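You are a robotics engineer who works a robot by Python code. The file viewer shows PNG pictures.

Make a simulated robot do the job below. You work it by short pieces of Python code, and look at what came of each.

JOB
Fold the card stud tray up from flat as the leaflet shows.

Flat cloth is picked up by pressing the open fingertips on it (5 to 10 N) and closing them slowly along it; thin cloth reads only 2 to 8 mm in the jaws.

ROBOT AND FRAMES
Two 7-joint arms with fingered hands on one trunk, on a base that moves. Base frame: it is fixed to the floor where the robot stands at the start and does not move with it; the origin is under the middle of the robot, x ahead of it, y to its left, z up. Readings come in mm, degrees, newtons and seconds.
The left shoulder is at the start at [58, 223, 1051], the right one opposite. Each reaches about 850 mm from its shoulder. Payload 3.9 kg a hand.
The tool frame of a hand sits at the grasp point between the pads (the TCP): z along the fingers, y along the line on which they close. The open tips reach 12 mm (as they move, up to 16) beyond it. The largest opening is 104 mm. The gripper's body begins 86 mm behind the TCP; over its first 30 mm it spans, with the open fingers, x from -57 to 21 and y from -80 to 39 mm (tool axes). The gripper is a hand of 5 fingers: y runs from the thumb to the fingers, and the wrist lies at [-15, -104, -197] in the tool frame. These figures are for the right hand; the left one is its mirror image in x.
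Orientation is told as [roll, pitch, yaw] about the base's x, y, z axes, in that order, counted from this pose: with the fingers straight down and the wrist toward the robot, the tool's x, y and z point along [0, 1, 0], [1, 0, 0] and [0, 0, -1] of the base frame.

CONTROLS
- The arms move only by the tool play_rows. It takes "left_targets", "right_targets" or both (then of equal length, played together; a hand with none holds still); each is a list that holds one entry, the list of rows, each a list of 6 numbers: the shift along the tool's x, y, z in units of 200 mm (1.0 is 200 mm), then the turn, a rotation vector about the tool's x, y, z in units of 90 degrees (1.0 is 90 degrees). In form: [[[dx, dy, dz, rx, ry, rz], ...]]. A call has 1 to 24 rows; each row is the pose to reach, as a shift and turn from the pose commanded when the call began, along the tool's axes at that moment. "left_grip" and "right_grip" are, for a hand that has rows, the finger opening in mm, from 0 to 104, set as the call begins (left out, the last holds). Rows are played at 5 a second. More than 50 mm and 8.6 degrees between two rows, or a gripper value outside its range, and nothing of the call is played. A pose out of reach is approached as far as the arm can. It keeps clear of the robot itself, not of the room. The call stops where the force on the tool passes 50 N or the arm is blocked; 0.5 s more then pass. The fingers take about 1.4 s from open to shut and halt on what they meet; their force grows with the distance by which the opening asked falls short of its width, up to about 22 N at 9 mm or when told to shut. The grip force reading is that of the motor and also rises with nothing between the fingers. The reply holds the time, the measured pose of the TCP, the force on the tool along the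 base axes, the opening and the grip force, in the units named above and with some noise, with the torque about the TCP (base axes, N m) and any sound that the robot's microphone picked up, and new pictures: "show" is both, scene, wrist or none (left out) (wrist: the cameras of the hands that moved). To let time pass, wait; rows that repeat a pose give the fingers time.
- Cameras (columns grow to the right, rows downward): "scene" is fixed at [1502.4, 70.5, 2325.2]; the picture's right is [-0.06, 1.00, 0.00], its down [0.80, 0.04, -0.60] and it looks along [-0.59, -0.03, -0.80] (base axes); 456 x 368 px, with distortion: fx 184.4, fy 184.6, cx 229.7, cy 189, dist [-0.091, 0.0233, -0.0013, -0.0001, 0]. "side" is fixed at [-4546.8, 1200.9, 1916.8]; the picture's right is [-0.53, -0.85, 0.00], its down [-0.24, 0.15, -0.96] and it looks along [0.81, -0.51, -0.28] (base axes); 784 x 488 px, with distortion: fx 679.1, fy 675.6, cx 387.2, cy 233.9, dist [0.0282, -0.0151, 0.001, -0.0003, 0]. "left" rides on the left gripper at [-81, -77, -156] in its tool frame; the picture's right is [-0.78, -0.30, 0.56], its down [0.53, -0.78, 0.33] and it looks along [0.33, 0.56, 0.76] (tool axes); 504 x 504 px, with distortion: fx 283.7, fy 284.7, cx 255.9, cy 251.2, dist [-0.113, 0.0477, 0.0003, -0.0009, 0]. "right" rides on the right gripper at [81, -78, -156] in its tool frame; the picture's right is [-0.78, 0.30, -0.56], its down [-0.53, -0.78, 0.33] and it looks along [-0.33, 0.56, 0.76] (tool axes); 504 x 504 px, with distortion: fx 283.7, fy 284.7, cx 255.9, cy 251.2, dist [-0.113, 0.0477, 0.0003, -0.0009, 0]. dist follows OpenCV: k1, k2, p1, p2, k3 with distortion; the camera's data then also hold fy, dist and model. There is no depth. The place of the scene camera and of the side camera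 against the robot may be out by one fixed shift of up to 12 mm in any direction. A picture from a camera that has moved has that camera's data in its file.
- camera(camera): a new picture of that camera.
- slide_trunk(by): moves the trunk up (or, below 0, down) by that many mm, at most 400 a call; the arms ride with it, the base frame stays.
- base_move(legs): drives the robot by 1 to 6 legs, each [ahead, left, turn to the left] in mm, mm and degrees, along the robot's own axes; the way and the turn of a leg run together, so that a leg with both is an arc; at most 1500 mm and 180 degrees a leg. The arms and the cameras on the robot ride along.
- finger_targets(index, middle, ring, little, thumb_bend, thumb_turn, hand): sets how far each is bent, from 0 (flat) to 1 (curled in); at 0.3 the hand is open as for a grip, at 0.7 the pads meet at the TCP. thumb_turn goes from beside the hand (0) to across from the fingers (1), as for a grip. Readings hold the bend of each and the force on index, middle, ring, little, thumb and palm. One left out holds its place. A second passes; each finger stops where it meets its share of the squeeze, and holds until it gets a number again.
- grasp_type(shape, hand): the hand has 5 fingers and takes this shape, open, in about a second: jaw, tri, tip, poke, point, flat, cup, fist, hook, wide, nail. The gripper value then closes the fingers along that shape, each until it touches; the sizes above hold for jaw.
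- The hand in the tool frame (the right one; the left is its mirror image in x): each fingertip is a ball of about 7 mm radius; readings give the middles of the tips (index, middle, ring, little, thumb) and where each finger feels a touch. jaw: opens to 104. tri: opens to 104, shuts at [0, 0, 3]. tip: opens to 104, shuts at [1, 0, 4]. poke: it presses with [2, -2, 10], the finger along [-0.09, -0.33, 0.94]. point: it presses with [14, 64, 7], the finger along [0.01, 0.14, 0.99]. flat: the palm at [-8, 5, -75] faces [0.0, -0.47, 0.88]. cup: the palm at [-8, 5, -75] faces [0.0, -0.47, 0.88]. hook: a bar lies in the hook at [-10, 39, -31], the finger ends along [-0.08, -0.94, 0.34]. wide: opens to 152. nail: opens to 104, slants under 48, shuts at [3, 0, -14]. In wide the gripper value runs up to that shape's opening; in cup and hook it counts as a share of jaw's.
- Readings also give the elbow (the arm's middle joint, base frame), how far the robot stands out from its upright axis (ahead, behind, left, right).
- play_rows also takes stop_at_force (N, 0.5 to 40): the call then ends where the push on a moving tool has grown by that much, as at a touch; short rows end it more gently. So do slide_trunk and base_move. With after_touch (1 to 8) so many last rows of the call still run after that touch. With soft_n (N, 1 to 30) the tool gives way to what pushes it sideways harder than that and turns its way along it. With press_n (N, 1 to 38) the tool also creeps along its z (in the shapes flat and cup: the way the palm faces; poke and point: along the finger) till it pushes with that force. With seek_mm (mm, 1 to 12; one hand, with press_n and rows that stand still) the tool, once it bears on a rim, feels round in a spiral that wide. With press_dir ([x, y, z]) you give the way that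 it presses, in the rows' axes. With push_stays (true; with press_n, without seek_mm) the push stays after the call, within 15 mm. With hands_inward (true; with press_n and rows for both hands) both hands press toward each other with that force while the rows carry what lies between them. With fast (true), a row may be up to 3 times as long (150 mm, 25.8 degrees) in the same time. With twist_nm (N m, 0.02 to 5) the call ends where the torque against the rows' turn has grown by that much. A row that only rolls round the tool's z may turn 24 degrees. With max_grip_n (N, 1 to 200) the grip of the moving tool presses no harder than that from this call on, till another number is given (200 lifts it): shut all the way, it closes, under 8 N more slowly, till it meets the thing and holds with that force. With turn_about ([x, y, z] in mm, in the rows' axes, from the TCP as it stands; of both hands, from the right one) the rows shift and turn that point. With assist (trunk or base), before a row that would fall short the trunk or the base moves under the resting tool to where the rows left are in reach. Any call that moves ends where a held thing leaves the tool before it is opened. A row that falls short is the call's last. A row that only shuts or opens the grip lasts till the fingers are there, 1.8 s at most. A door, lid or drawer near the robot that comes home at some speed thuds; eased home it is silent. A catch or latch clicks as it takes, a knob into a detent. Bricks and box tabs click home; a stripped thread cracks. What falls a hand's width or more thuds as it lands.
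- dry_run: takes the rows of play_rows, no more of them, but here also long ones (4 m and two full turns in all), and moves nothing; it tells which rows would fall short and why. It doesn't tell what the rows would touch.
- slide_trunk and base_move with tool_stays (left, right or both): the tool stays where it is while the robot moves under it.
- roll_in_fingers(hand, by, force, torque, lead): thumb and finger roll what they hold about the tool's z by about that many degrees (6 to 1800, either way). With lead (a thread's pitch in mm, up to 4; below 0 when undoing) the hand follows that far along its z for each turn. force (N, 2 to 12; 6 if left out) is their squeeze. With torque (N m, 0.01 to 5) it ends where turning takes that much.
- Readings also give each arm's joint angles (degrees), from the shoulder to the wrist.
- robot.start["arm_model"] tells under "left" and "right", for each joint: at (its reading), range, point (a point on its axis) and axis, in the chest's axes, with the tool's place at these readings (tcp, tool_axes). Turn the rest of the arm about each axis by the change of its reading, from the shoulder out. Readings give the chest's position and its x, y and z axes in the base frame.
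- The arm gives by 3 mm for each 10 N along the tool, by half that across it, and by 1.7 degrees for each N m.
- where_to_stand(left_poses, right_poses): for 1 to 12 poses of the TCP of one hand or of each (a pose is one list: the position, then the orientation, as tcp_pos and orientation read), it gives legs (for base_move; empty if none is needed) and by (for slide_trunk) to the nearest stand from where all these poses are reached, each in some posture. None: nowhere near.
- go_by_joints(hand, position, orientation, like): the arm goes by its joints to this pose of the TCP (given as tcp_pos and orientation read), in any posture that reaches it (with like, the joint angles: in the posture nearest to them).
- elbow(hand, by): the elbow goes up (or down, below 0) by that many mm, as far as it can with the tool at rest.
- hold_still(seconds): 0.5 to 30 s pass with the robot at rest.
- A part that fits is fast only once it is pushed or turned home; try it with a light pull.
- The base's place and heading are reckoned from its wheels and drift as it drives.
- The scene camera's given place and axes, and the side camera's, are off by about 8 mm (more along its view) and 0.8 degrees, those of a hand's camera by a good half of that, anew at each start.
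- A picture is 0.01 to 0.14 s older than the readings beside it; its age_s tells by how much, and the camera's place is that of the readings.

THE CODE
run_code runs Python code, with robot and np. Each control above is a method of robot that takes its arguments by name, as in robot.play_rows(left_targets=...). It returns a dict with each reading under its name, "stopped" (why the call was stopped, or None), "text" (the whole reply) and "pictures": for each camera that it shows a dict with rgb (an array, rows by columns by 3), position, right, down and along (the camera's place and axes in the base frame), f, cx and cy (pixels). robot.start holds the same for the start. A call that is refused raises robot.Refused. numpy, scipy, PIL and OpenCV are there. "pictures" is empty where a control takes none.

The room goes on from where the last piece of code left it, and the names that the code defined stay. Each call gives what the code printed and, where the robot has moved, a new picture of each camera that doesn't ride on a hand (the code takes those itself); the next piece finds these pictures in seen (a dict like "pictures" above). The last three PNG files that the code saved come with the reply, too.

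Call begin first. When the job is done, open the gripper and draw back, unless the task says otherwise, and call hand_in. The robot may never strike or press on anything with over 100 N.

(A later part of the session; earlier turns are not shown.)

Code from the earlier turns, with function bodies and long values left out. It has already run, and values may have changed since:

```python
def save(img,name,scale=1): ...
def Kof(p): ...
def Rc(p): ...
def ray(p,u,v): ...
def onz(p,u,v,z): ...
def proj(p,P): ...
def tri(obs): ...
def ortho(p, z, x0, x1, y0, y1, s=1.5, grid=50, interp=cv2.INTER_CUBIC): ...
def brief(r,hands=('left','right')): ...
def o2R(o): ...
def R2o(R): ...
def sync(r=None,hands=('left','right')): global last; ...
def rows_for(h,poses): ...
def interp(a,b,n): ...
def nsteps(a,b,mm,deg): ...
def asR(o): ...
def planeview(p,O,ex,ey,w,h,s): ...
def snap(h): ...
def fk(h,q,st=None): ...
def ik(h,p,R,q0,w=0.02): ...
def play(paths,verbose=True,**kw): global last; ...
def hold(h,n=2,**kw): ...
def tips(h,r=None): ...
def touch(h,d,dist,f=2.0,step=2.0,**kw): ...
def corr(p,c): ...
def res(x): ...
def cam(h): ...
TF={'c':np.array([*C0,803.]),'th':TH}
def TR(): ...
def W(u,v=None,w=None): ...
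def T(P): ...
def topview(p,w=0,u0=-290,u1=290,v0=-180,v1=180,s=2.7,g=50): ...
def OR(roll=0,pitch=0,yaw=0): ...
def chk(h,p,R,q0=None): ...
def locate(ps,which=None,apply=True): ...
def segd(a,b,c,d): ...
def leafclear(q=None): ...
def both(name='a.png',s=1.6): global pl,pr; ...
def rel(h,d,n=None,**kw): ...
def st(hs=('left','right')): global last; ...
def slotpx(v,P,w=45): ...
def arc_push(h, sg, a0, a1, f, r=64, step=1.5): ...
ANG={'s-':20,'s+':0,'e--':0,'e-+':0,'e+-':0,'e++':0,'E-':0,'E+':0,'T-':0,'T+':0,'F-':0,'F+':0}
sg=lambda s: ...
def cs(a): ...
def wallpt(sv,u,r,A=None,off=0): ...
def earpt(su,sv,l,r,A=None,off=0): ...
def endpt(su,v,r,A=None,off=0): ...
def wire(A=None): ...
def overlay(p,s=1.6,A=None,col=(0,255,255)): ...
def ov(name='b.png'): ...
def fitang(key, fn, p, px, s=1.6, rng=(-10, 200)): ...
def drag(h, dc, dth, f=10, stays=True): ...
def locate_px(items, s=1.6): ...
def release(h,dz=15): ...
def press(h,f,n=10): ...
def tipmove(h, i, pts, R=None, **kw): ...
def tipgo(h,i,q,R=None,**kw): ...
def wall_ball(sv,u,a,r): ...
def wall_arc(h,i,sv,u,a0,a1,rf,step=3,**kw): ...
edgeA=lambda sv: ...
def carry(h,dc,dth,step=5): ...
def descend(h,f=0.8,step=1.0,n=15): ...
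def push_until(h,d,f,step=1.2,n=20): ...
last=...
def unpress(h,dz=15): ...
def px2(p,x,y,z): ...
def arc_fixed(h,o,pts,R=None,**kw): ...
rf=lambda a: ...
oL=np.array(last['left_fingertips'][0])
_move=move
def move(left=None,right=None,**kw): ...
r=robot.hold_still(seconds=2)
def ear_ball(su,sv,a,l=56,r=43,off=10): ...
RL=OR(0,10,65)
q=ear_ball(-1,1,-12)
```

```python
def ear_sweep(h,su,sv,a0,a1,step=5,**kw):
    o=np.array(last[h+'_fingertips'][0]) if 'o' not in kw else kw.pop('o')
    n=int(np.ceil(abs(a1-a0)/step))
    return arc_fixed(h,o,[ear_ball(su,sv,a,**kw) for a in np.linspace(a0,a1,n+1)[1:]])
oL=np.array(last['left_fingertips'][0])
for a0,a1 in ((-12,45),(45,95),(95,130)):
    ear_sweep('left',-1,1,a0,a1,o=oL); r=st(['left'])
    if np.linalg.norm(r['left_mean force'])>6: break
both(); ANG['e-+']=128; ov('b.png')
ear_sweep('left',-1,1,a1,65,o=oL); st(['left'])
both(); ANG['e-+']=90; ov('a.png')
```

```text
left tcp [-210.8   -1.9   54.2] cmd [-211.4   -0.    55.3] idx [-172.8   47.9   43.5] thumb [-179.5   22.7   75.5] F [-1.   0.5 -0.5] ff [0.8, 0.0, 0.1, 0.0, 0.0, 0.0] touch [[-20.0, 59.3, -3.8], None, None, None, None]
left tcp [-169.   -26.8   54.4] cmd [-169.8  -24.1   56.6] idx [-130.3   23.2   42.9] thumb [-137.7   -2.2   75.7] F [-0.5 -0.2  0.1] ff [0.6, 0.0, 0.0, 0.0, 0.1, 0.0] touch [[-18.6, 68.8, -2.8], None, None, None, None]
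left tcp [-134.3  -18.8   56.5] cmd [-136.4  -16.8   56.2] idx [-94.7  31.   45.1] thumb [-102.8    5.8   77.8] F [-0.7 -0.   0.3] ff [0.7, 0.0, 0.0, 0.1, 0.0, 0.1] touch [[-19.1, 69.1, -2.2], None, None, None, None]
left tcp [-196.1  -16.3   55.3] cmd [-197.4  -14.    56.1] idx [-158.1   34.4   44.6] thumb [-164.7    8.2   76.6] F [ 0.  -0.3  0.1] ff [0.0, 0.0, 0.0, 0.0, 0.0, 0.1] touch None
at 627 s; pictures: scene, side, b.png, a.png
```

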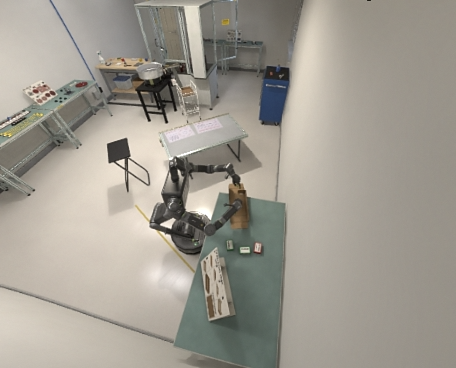

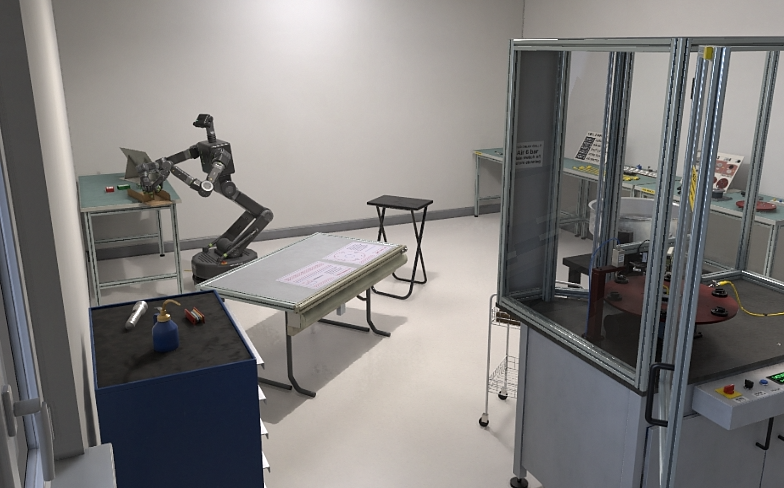

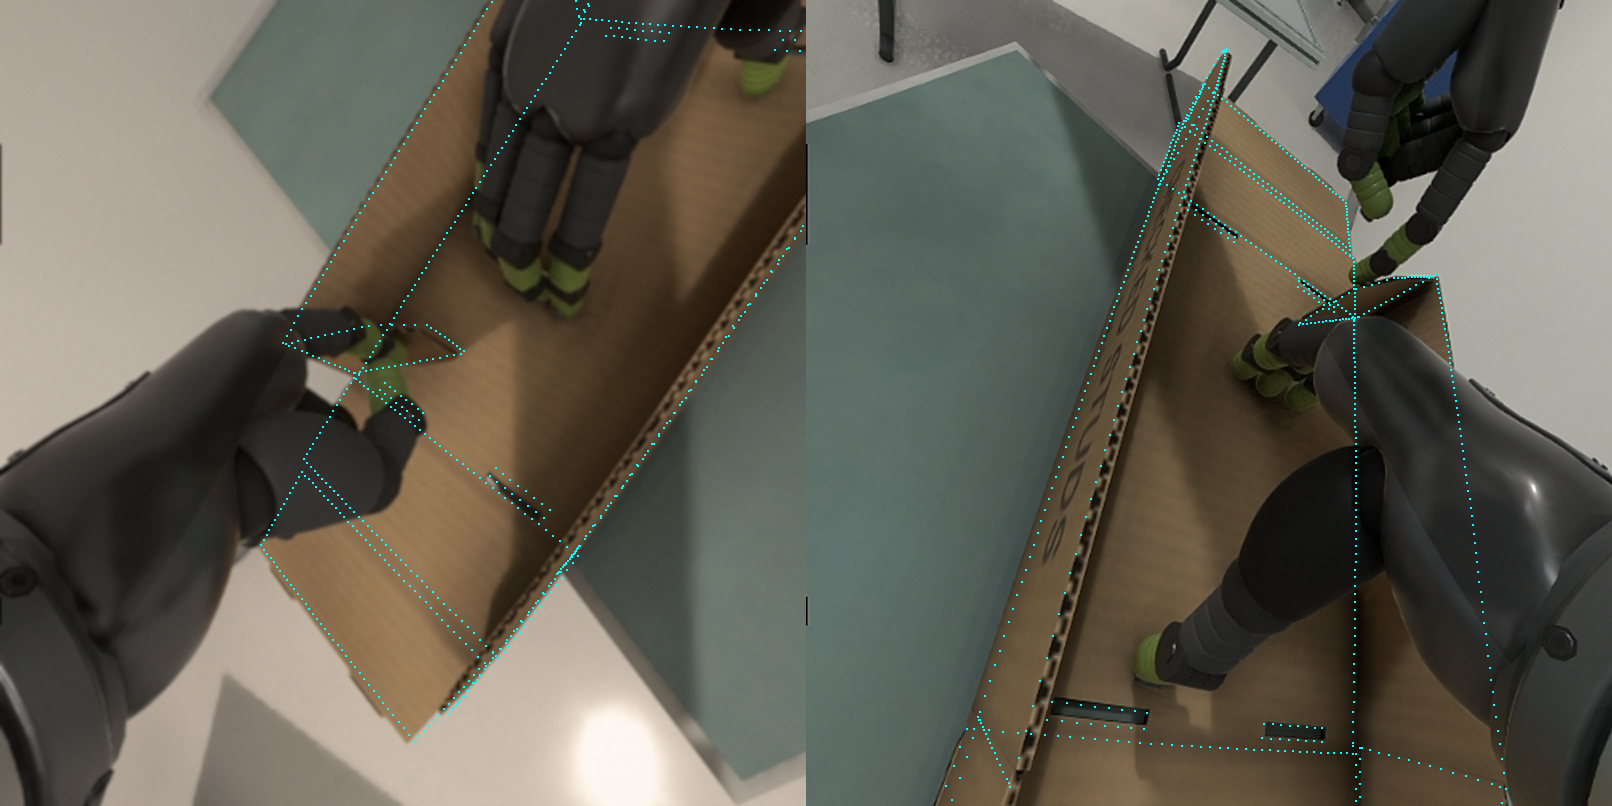

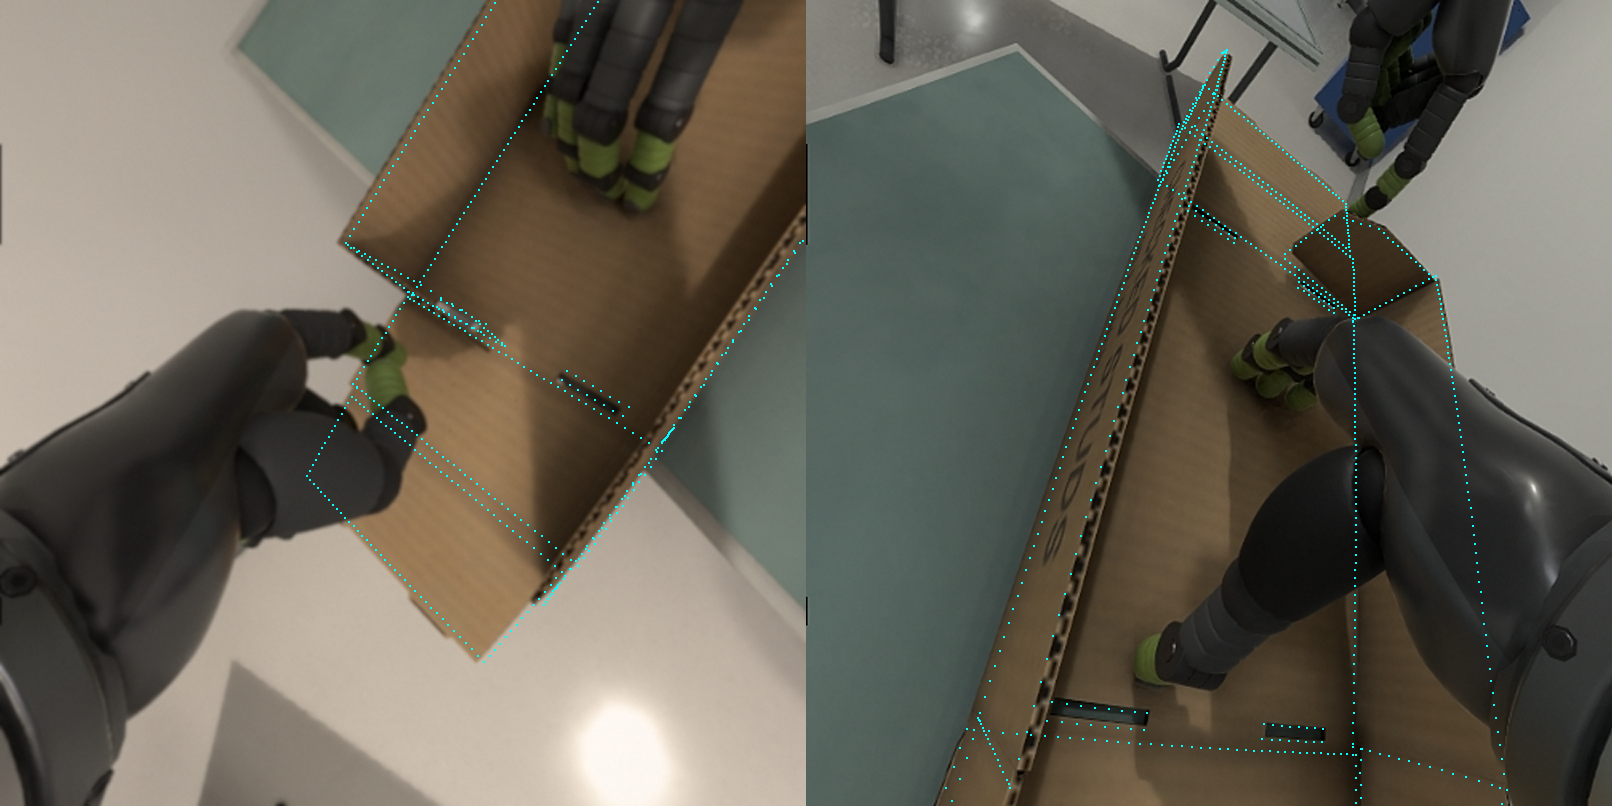

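```python
ANG['e-+']=88
rel('left',[0,0,55],verbose=False)
q=ear_ball(-1,-1,-12,r=45)
tipgo('left',0,q+[0,0,55],OR(0,8,55),verbose=False); tipgo('left',0,q,mm=12,verbose=False); st(['left']); print(last['left_joint angles'])
for a0,a1 in ((-12,45),(45,95),(95,131)):
    ear_sweep('left',-1,-1,a0,a1,o=oL,r=45); r=st(['left'])
    if np.linalg.norm(r['left_mean force'])>6: break
both(); ANG['e--']=128; ov('b.png')
ear_sweep('left',-1,-1,a1,65,o=oL,r=45); st(['left'])
rel('left',[0,0,55],verbose=False)
both(); ANG['e--']=90; ov('a.png')
```

```text
left tcp [-223.  -151.5   50.4] cmd [-225.  -149.3   51.8] idx [-176.8 -107.6   42.3] thumb [-188.4 -133.3   73.1] F [0.4 0.3 0.2] ff [0.1, 0.0, 0.1, 0.1, 0.1, 0.1] touch None
[32.6, 57.7, -20.7, 133.5, 62.6, -88.7, 21.3]
left tcp [-218.6  -97.5   54.9] cmd [-219.8  -95.3   55.7] idx [-172.1  -55.1   46.5] thumb [-184.   -79.3   77.5] F [-2.2 -2.3 -1.1] ff [3.1, 0.0, 0.0, 0.1, 0.0, 0.0] touch [[-10.8, 69.2, -2.5], None, None, None, None]
left tcp [-176.2  -74.2   56.5] cmd [-178.2  -71.2   57.4] idx [-130.1  -32.    47.7] thumb [-141.5  -56.    79.1] F [-0.4 -0.2  0.1] ff [0.6, 0.0, 0.1, 0.1, 0.0, 0.0] touch [[-17.5, 66.7, -2.9], None, None, None, None]
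left tcp [-143.4  -80.8   56. ] cmd [-143.9  -79.    56.8] idx [-96.3 -37.3  47.4] thumb [-108.8  -62.6   78.7] F [-0.9  0.9 -0.1] ff [1.0, 0.0, 0.1, 0.0, 0.1, 0.2] touch [[-20.4, 61.3, -4.1], None, None, None, None]
left tcp [-203.9  -85.    57.2] cmd [-205.8  -81.3   56.6] idx [-156.5  -42.6   49. ] thumb [-169.4  -66.7   80. ] F [-0.1  0.3  0.5] ff [0.0, 0.0, 0.0, 0.0, 0.0, 0.1] touch None
at 647 s; pictures: scene, side, b.png, a.png
```

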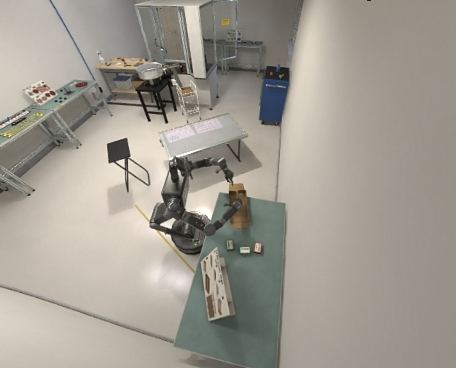

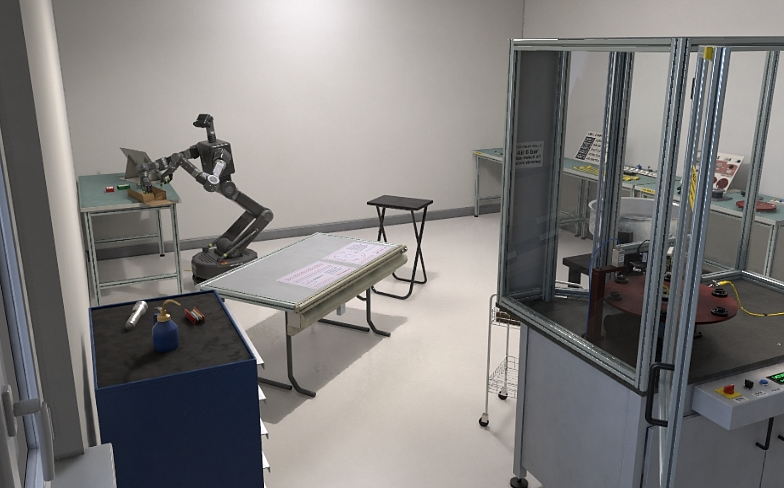

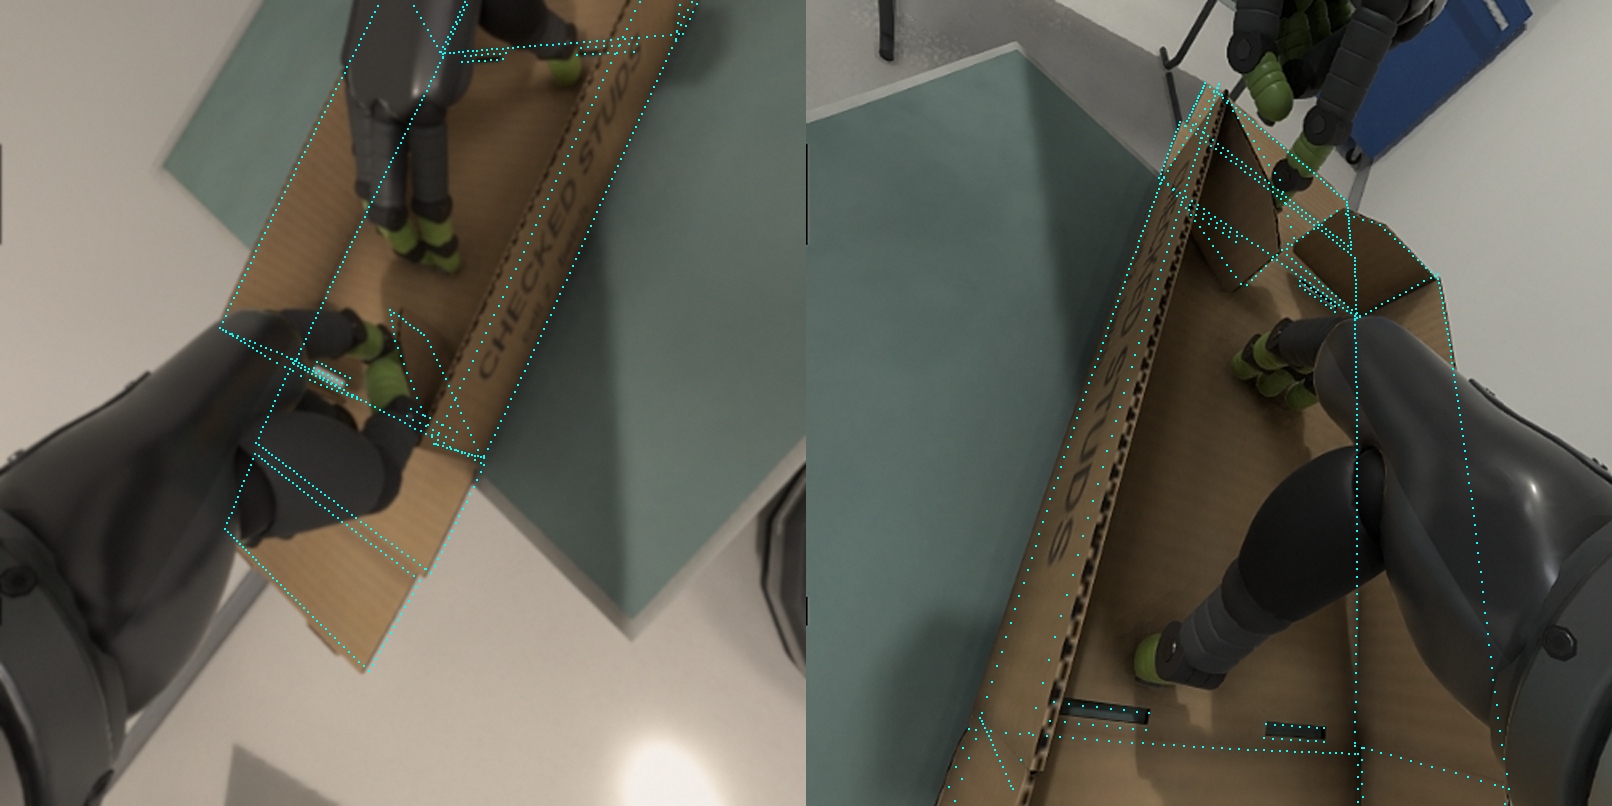

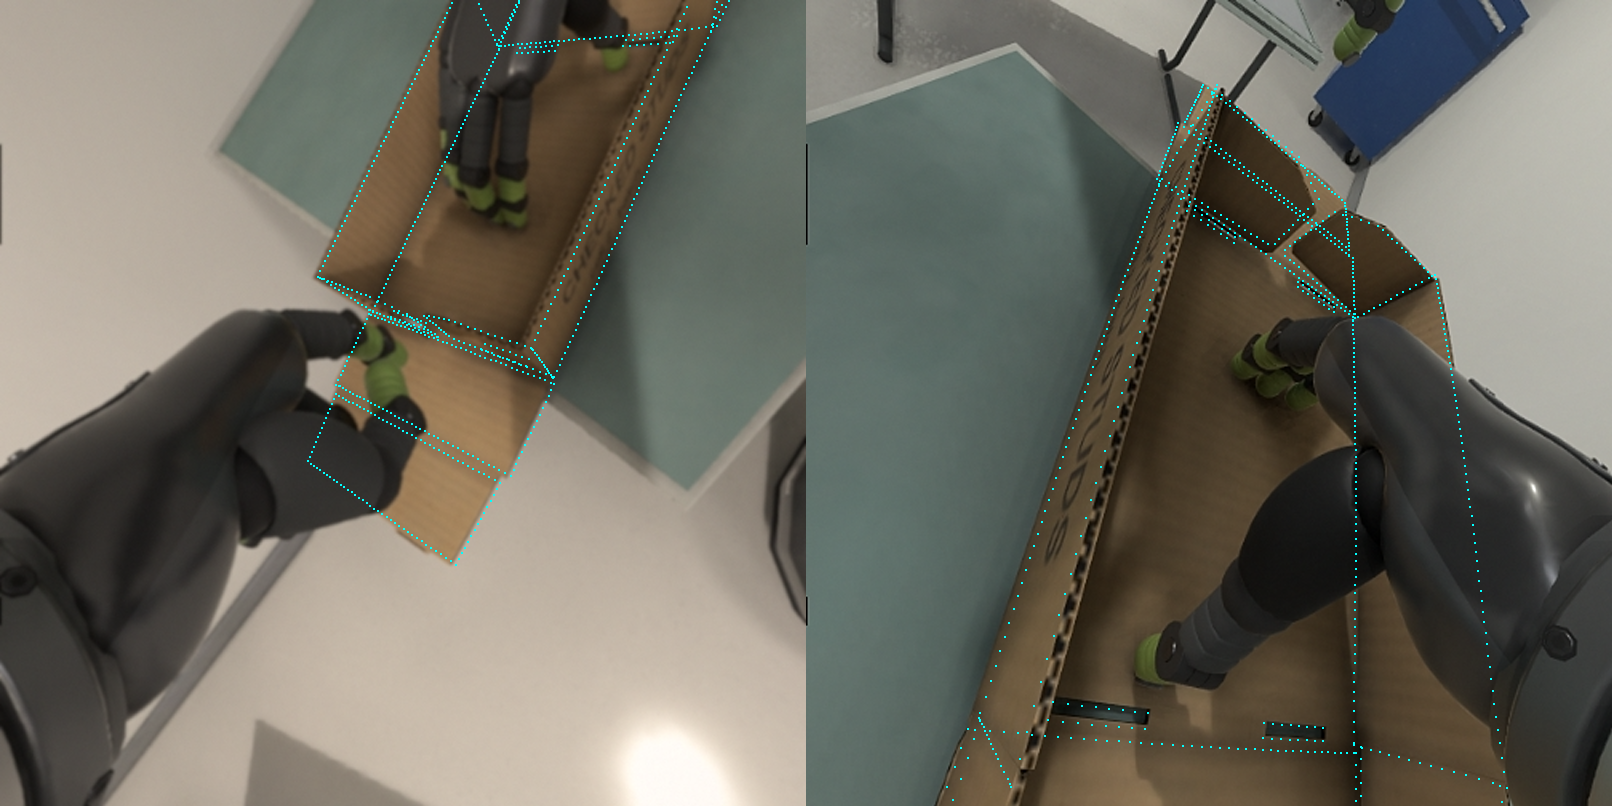

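```python
ANG['s-']=88
unpress('right',15)
move(right=(W(60,-10,110),OR(0,0,165)),mm=20,verbose=False)
move(right=(W(170,20,120),OR(0,10,110)),verbose=False)
robot.grasp_type(shape='point',hand='right')
move(left=(W(-110,-10,125),OR(0,0,20)),verbose=False)
robot.grasp_type(shape='wide',hand='left'); r=hold('left',6,left_grip=118); sync()
move(left=(W(-28,-5,100),OR(0,-0.5,10)),verbose=False)
move(left=(W(-28,-5,14),OR(0,-0.5,10)),mm=15,verbose=False); press('left',15,14)
oR=np.array(last['right_fingertips'][0]); print(oR,last['right_fingertips'][4])
q=ear_ball(1,1,-12); RR=OR(0,10,110); print(chk('right',W(q)-RR@oR,RR))
tipgo('right',0,q+[0,0,60],RR,verbose=False); tipgo('right',0,q,mm=12,verbose=False); st(['right']); print(leafclear())
both(); ov('a.png')
```

```text
left tcp [-26.1  -4.7   4.9] cmd [-26.3  -4.6   5. ] idx [38.8  0.4  8.1] thumb [-91.9 -16.6   6.6] F [-3.2 -2.7 14.2] ff [0.0, 9.0, 0.1, 0.0, 5.2, 0.0] touch [None, [9.3, 70.7, 7.4], None, None, [-2.7, -71.4, 4.6]]
[13.6 62.3  0.7] [17.6, 31.5, -26.6]
(array([ 85.,  34., -75.,  74.,  72., -69.,  13.]), np.float64(0.0), array([ 924., -137., 1043.]))
right tcp [212.3  52.7  54.8] cmd [212.4  51.8  53.3] idx [178.6 105.6  43.6] thumb [183.5  80.   75.7] F [ 0.1 -0.  -0.3] ff [0.0, 0.0, 0.0, 0.1, 0.1, 0.1] touch None
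134
at 670 s; pictures: scene, side, a.png
```

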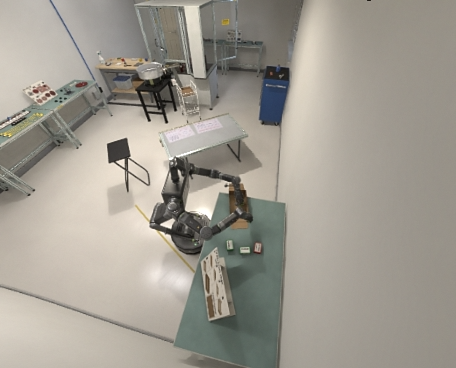

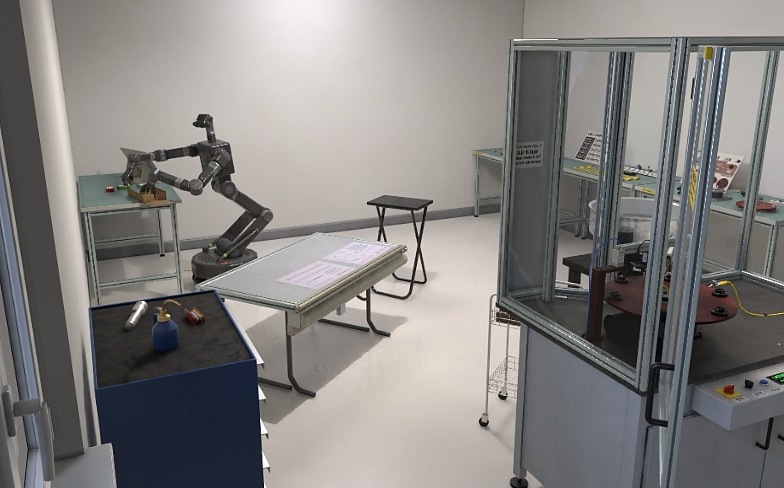

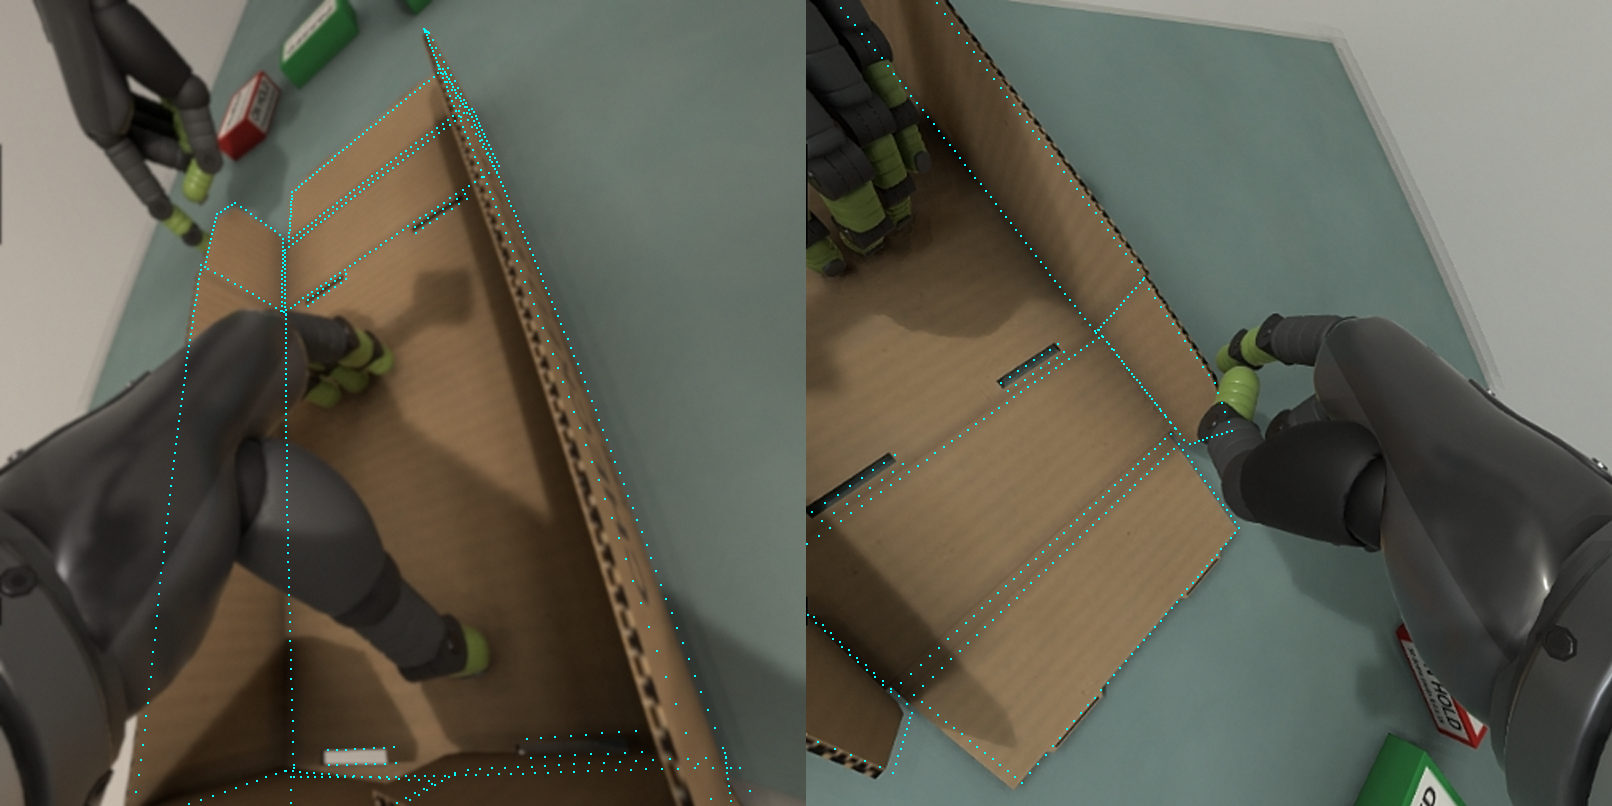

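```python
TF['c']=W(-1.5,0,0)
for a0,a1 in ((-12,45),(45,95),(95,132)):
    ear_sweep('right',1,1,a0,a1,o=oR); r=st(['right'])
    if np.linalg.norm(r['right_mean force'])>6: raise Exception('force')
ear_sweep('right',1,1,a1,65,o=oR); ANG['e++']=90
rel('right',[0,0,55],verbose=False)
q=ear_ball(1,-1,-12,r=44)
tipgo('right',0,q+[0,0,55],OR(0,9,112),verbose=False); tipgo('right',0,q,mm=12,verbose=False); st(['right']); print(last['right_joint angles'],leafclear())
for a0,a1 in ((-12,45),(45,95),(95,131)):
    ear_sweep('right',1,-1,a0,a1,o=oR,r=44); r=st(['right'])
    if np.linalg.norm(r['right_mean force'])>6: raise Exception('force')
ear_sweep('right',1,-1,a1,65,o=oR,r=44); ANG['e+-']=90
rel('right',[30,40,55],verbose=False)
both(); ov('b.png')
```

```text
right tcp [207.5  -2.7  56.9] cmd [206.4  -2.1  56.2] idx [174.6  50.7  46.6] thumb [178.8  24.8  77.7] F [-0.   0.6  0.1] ff [0.7, 0.0, 0.0, 0.0, 0.1, 0.0] touch [[18.6, 58.8, -3.4], None, None, None, None]
right tcp [165.4 -25.7  57.9] cmd [164.8 -26.2  57.4] idx [130.3  27.9  47.4] thumb [136.6   1.7  78.8] F [0.7 0.  0.1] ff [0.8, 0.0, 0.0, 0.0, 0.0, 0.1] touch [[18.6, 69.3, -2.9], None, None, None, None]
right tcp [131.  -18.2  58.5] cmd [129.7 -17.9  57. ] idx [95.9 35.3 48. ] thumb [102.2   9.1  79.3] F [ 0.2 -0.5  0.3] ff [0.6, 0.1, 0.1, 0.0, 0.0, 0.1] touch [[18.4, 68.7, -2.8], None, None, None, None]
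right tcp [ 214.1 -156.2   52.3] cmd [ 214.9 -155.4   52.7] idx [ 178.  -104.6   43.1] thumb [ 184.7 -130.2   73.8] F [0.  0.  0.4] ff [0.0, 0.0, 0.0, 0.0, 0.0, 0.1] touch None
[79.6, 62.2, -75.1, 127.1, 66.3, -71.8, 38.2] 162
right tcp [ 209.1 -101.4   55.5] cmd [ 208.3 -101.9   55.5] idx [173.  -48.3  45.4] thumb [179.6 -75.4  77. ] F [ 0.1 -0.8 -0.3] ff [0.9, 0.0, 0.0, 0.0, 0.1, 0.1] touch [[19.6, 68.9, -2.5], None, None, None, None]
right tcp [168.1 -76.9  56.3] cmd [166.7 -77.8  56.4] idx [131.5 -24.2  47. ] thumb [138.7 -50.8  77.8] F [ 0.6  0.4 -0.5] ff [0.6, 0.0, 0.1, 0.1, 0.1, 0.0] touch [[19.5, 69.0, -3.2], None, None, None, None]
right tcp [133.6 -85.2  57.3] cmd [132.4 -85.6  56.1] idx [ 97.3 -32.1  47.5] thumb [104.2 -59.1  78.8] F [0.9 0.4 0.3] ff [0.9, 0.0, 0.1, 0.1, 0.0, 0.0] touch [[19.9, 60.8, -4.0], None, None, None, None]
at 702 s; pictures: scene, side, a.png, b.png
```

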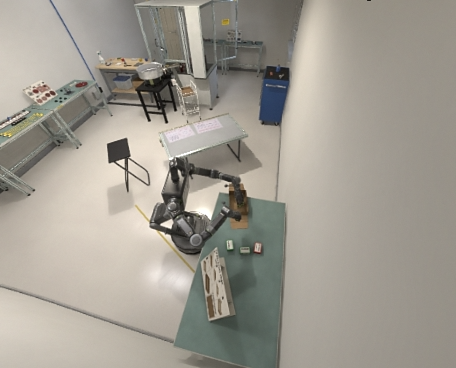

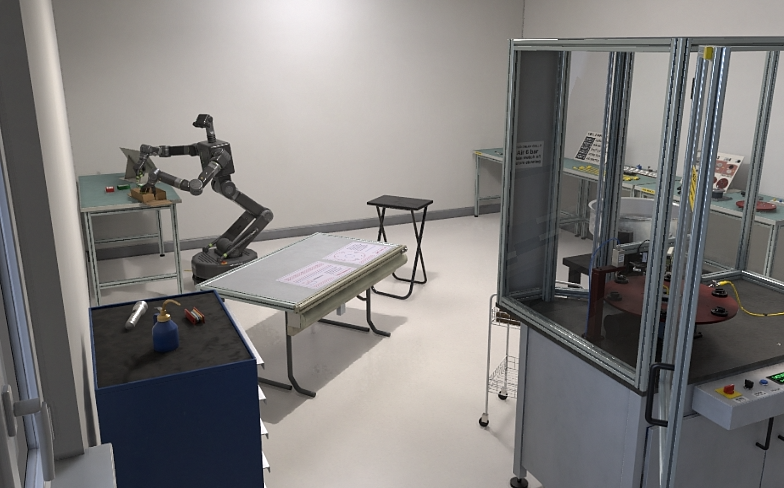

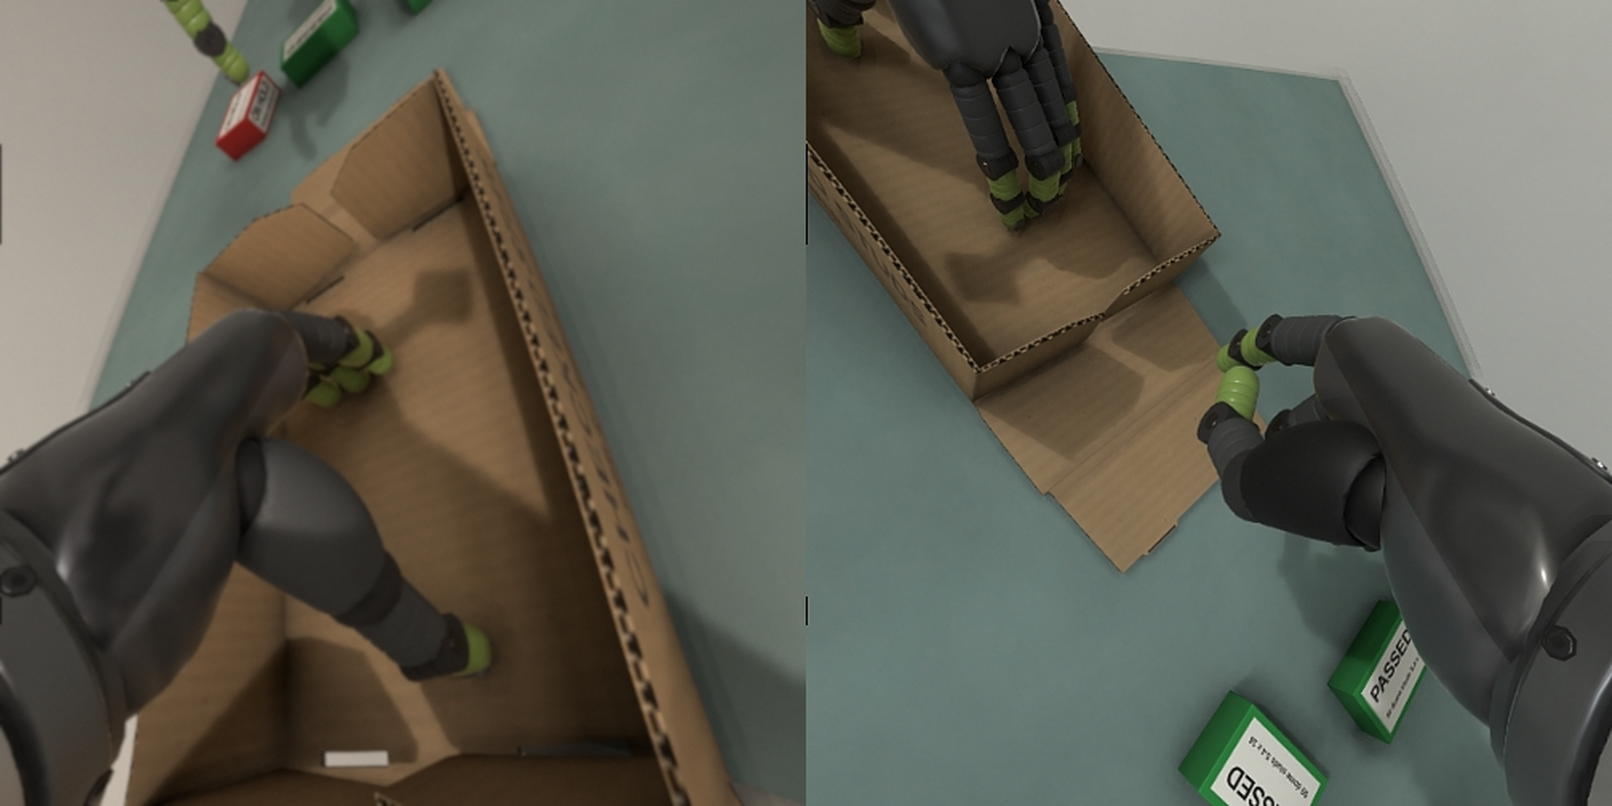

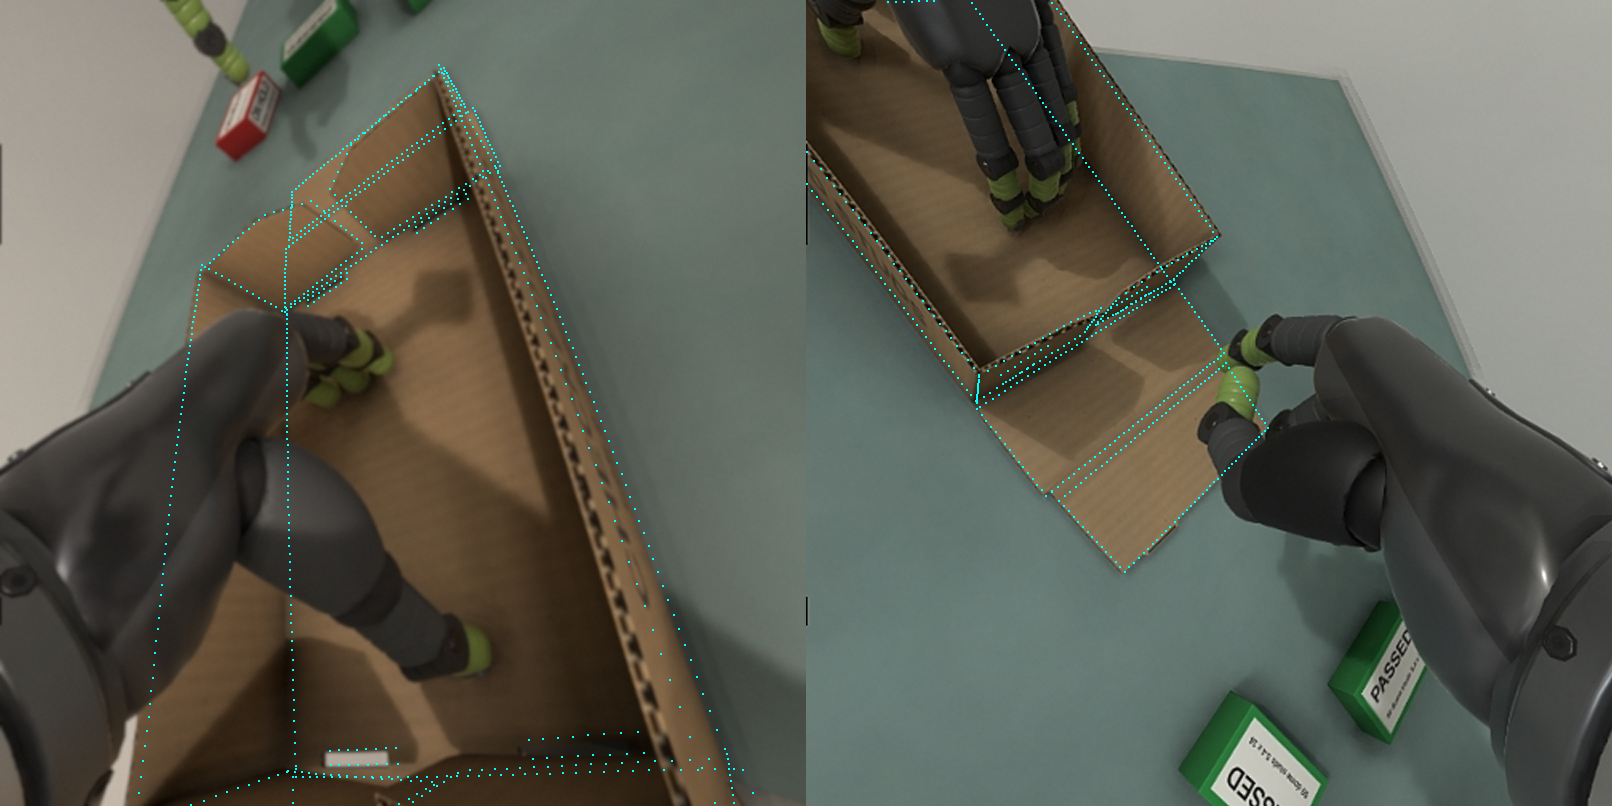

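```python
ANG['e++']=88
press('left',22,8)
RE=OR(0,0,178)
print(chk('right',W(254,0,-9),RE))
move(right=(W(235,0,100),RE),verbose=False); print(last['right_joint angles'],leafclear())
robot.grasp_type(shape='nail',hand='right'); r=hold('right',12,right_grip=22)
r=robot.finger_targets(index=0.95,hand='right'); r=robot.hold_still(seconds=1); sync(r,('right',)); print(r['right_fingertips'])
tipgo('right',4,[272,0,30],verbose=False); tipgo('right',4,[272,0,9],mm=8,verbose=False); print(last['right_joint angles'],leafclear())
descend('right',f=0.4,step=0.7); both(); ov('a.png')
```

```text
left tcp [-24.9  -4.3   5.4] cmd [-23.3  -4.8   4.9] idx [40.1  0.8  8.5] thumb [-89.8 -16.8   6.1] F [-4.1 -0.9 23. ] ff [0.0, 12.1, 0.0, 0.1, 10.7, 0.0] touch [None, [8.7, 69.6, 7.1], None, None, [-3.1, -72.8, 4.2]]
(array([ 73.,  34., -58.,  56., 100., -85., -78.]), np.float64(0.0), array([ 927., -154.,  985.]))
[84.6, 36.0, -63.5, 62.7, 106.9, -88.5, -67.8] 121
[[4.6, -12.6, -49.4], [-9.8, -4.0, -46.4], [-25.1, -6.1, -55.0], [-35.9, -7.8, -60.9], [2.2, -19.2, -15.4]]
[75.1, 35.0, -64.6, 56.4, 104.9, -81.7, -78.8] 124
right tcp [253.4   3.1 -10.8] cmd [252.8   3.  -11.2] idx [266.   -2.3  38.5] thumb [272.1   0.4   4.2] F [0.4 0.  1.8] ff [0.0, 0.0, 0.1, 0.0, 1.5, 0.0] touch [None, None, None, None, [2.4, -19.5, -7.6]]
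at 722 s; pictures: scene, side, a.png
```

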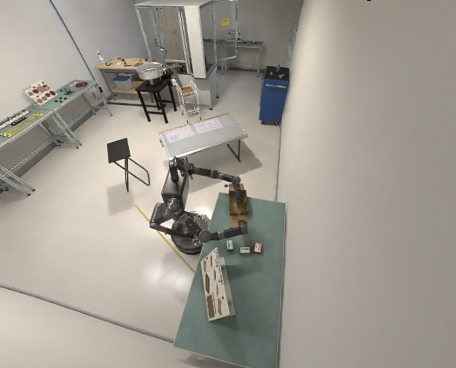

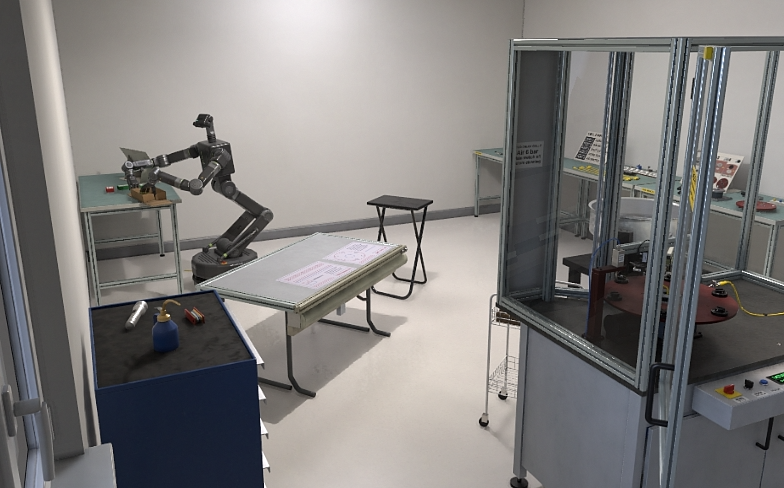

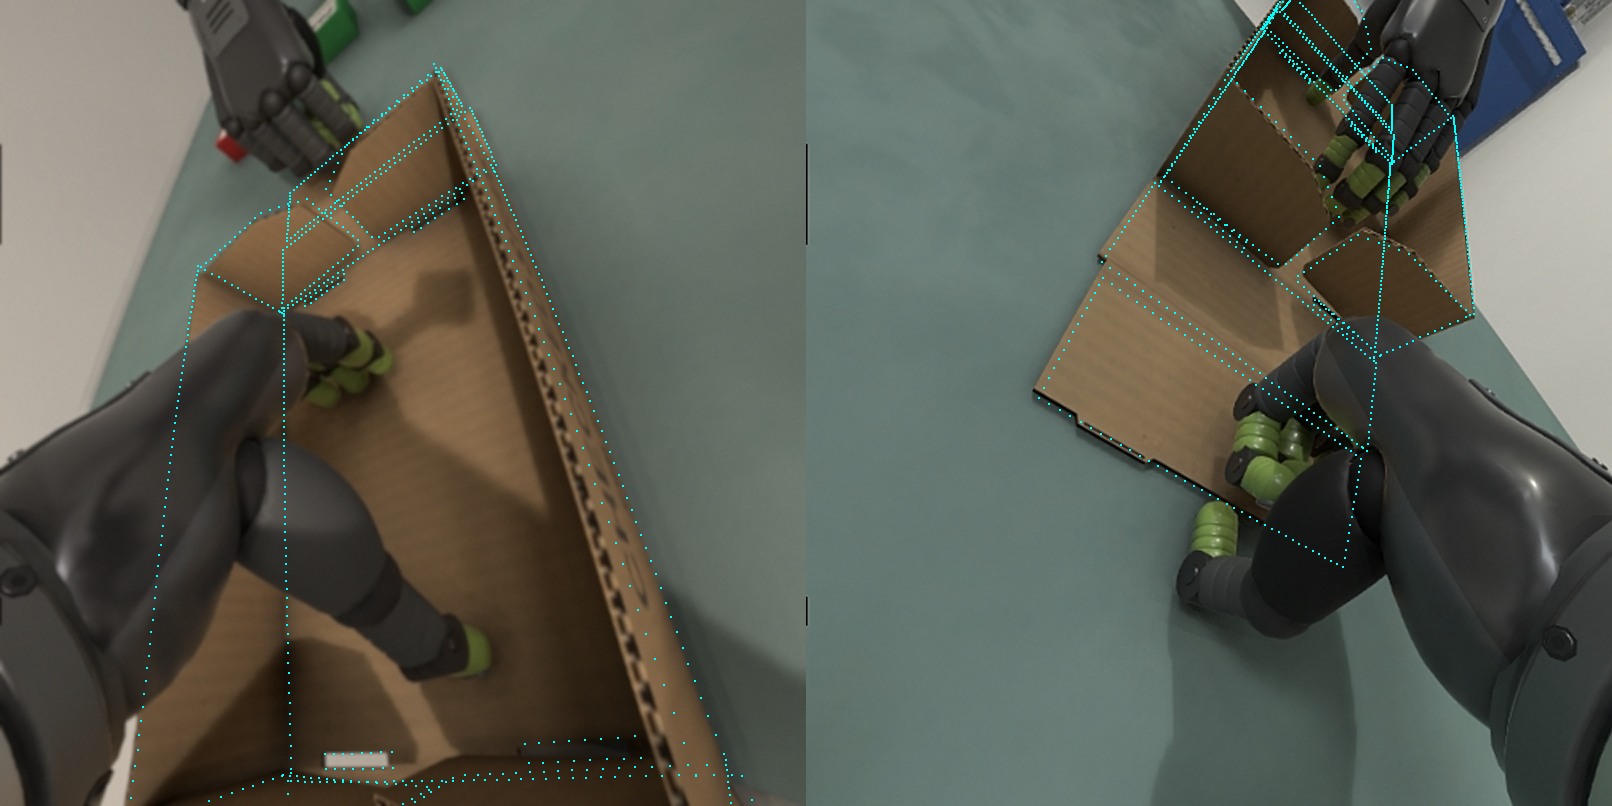

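```python
rel('right',[0,0,0.4],verbose=False)
ok=push_until('right',[-1,0,0],5.0,1.2,14); r=st(['right'])
for i in range(24):
    F=np.array(r['right_mean force'])@TR(); hgt=T(tips('right',r))[4][2]-5
    ft=np.interp(hgt,[0,15,30,60],[5,4.5,3.5,2.5]); dz=2 if hgt<12 else 4
    rel('right',[np.clip((F[0]-ft)*0.5,-1.2,0.6)-hgt/131*dz,0,dz],n=1,verbose=False); r=robot.hold_still(seconds=0.5); last=r
    print(T(tips('right',r))[4],np.array(r['right_mean force'])@TR(),r['right_finger forces'][4])
    if r['right_finger forces'][4]<0.3 or hgt>70: break
both(); ANG['E+']=30; ov('a.png')
```

```text
[253.9   3.5 -10.1] [1.  0.  1.6] [None, None, None, None, [1.6, -19.2, -7.3]]
[251.9   3.3  -9.5] [ 0.  -0.1  0.2] None
[249.9   3.4 -10.4] [ 0.   0.2 -0.4] None
[249.2   3.6  -9.9] [ 0.8 -0.1  0.7] [None, None, None, None, [2.8, -18.4, -6.7]]
[245.8   3.4 -11. ] [ 0.2 -0.   0.1] None
[245.6   3.4 -11.4] [ 0.9 -0.4  0.6] [None, None, None, None, [2.5, -14.4, -8.6]]
[245.9   3.8  -8.7] [ 2.4 -0.   0.3] [None, None, None, None, [0.5, -14.2, -7.7]]
[245.6   3.9  -8.6] [ 4.  -0.1  1.5] [None, None, None, None, [1.0, -14.8, -7.8]]
[244.    4.6  -8.6] [ 6.8 -0.1  2.8] [None, None, None, None, [1.3, -14.5, -7.7]]
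right tcp [243.9   4.7  -8.5] cmd [242.    3.  -10.8] idx [256.6  -0.8  40.8] thumb [264.4   0.4   5.4] F [7.3 0.3 2.5] ff [0.0, 0.0, 0.0, 0.0, 7.2, 0.1] touch [None, None, None, None, [0.7, -14.4, -8.6]]
[264.5   0.5   5.6] [ 4.4 -0.4  0.5] 4.4
[264.9   0.    8.1] [ 3.9  0.4 -0.1] 4.0
[265.4   1.6   8.6] [ 5.5  0.1 -0.1] 5.2
[264.7   0.   10.8] [ 5.1 -0.   0.1] 4.5
[265.1  -0.7  13.4] [4.2 0.3 0.1] 5.0
[265.8   0.2  15.3] [4.2 0.9 0.2] 4.7
[265.7   1.4  16. ] [ 5.6  0.6 -0. ] 5.8
[264.6   0.1  19.3] [4.2 0.2 0.3] 4.4
[264.2   0.6  24.4] [4.2 0.4 0.4] 4.2
[261.3   0.1  27.6] [4.6 0.3 0.4] 4.6
[260.9  -0.5  32.1] [4.7 0.5 0.3] 4.4
[261.1  -0.4  35.5] [ 4.3 -0.3  0. ] 3.7
[259.8   0.3  41. ] [ 3.8  0.9 -0.2] 3.3
[260.3   0.9  43.8] [-0.2  0.1  0.1] 0.1
at 749 s; pictures: scene, side, a.png
```

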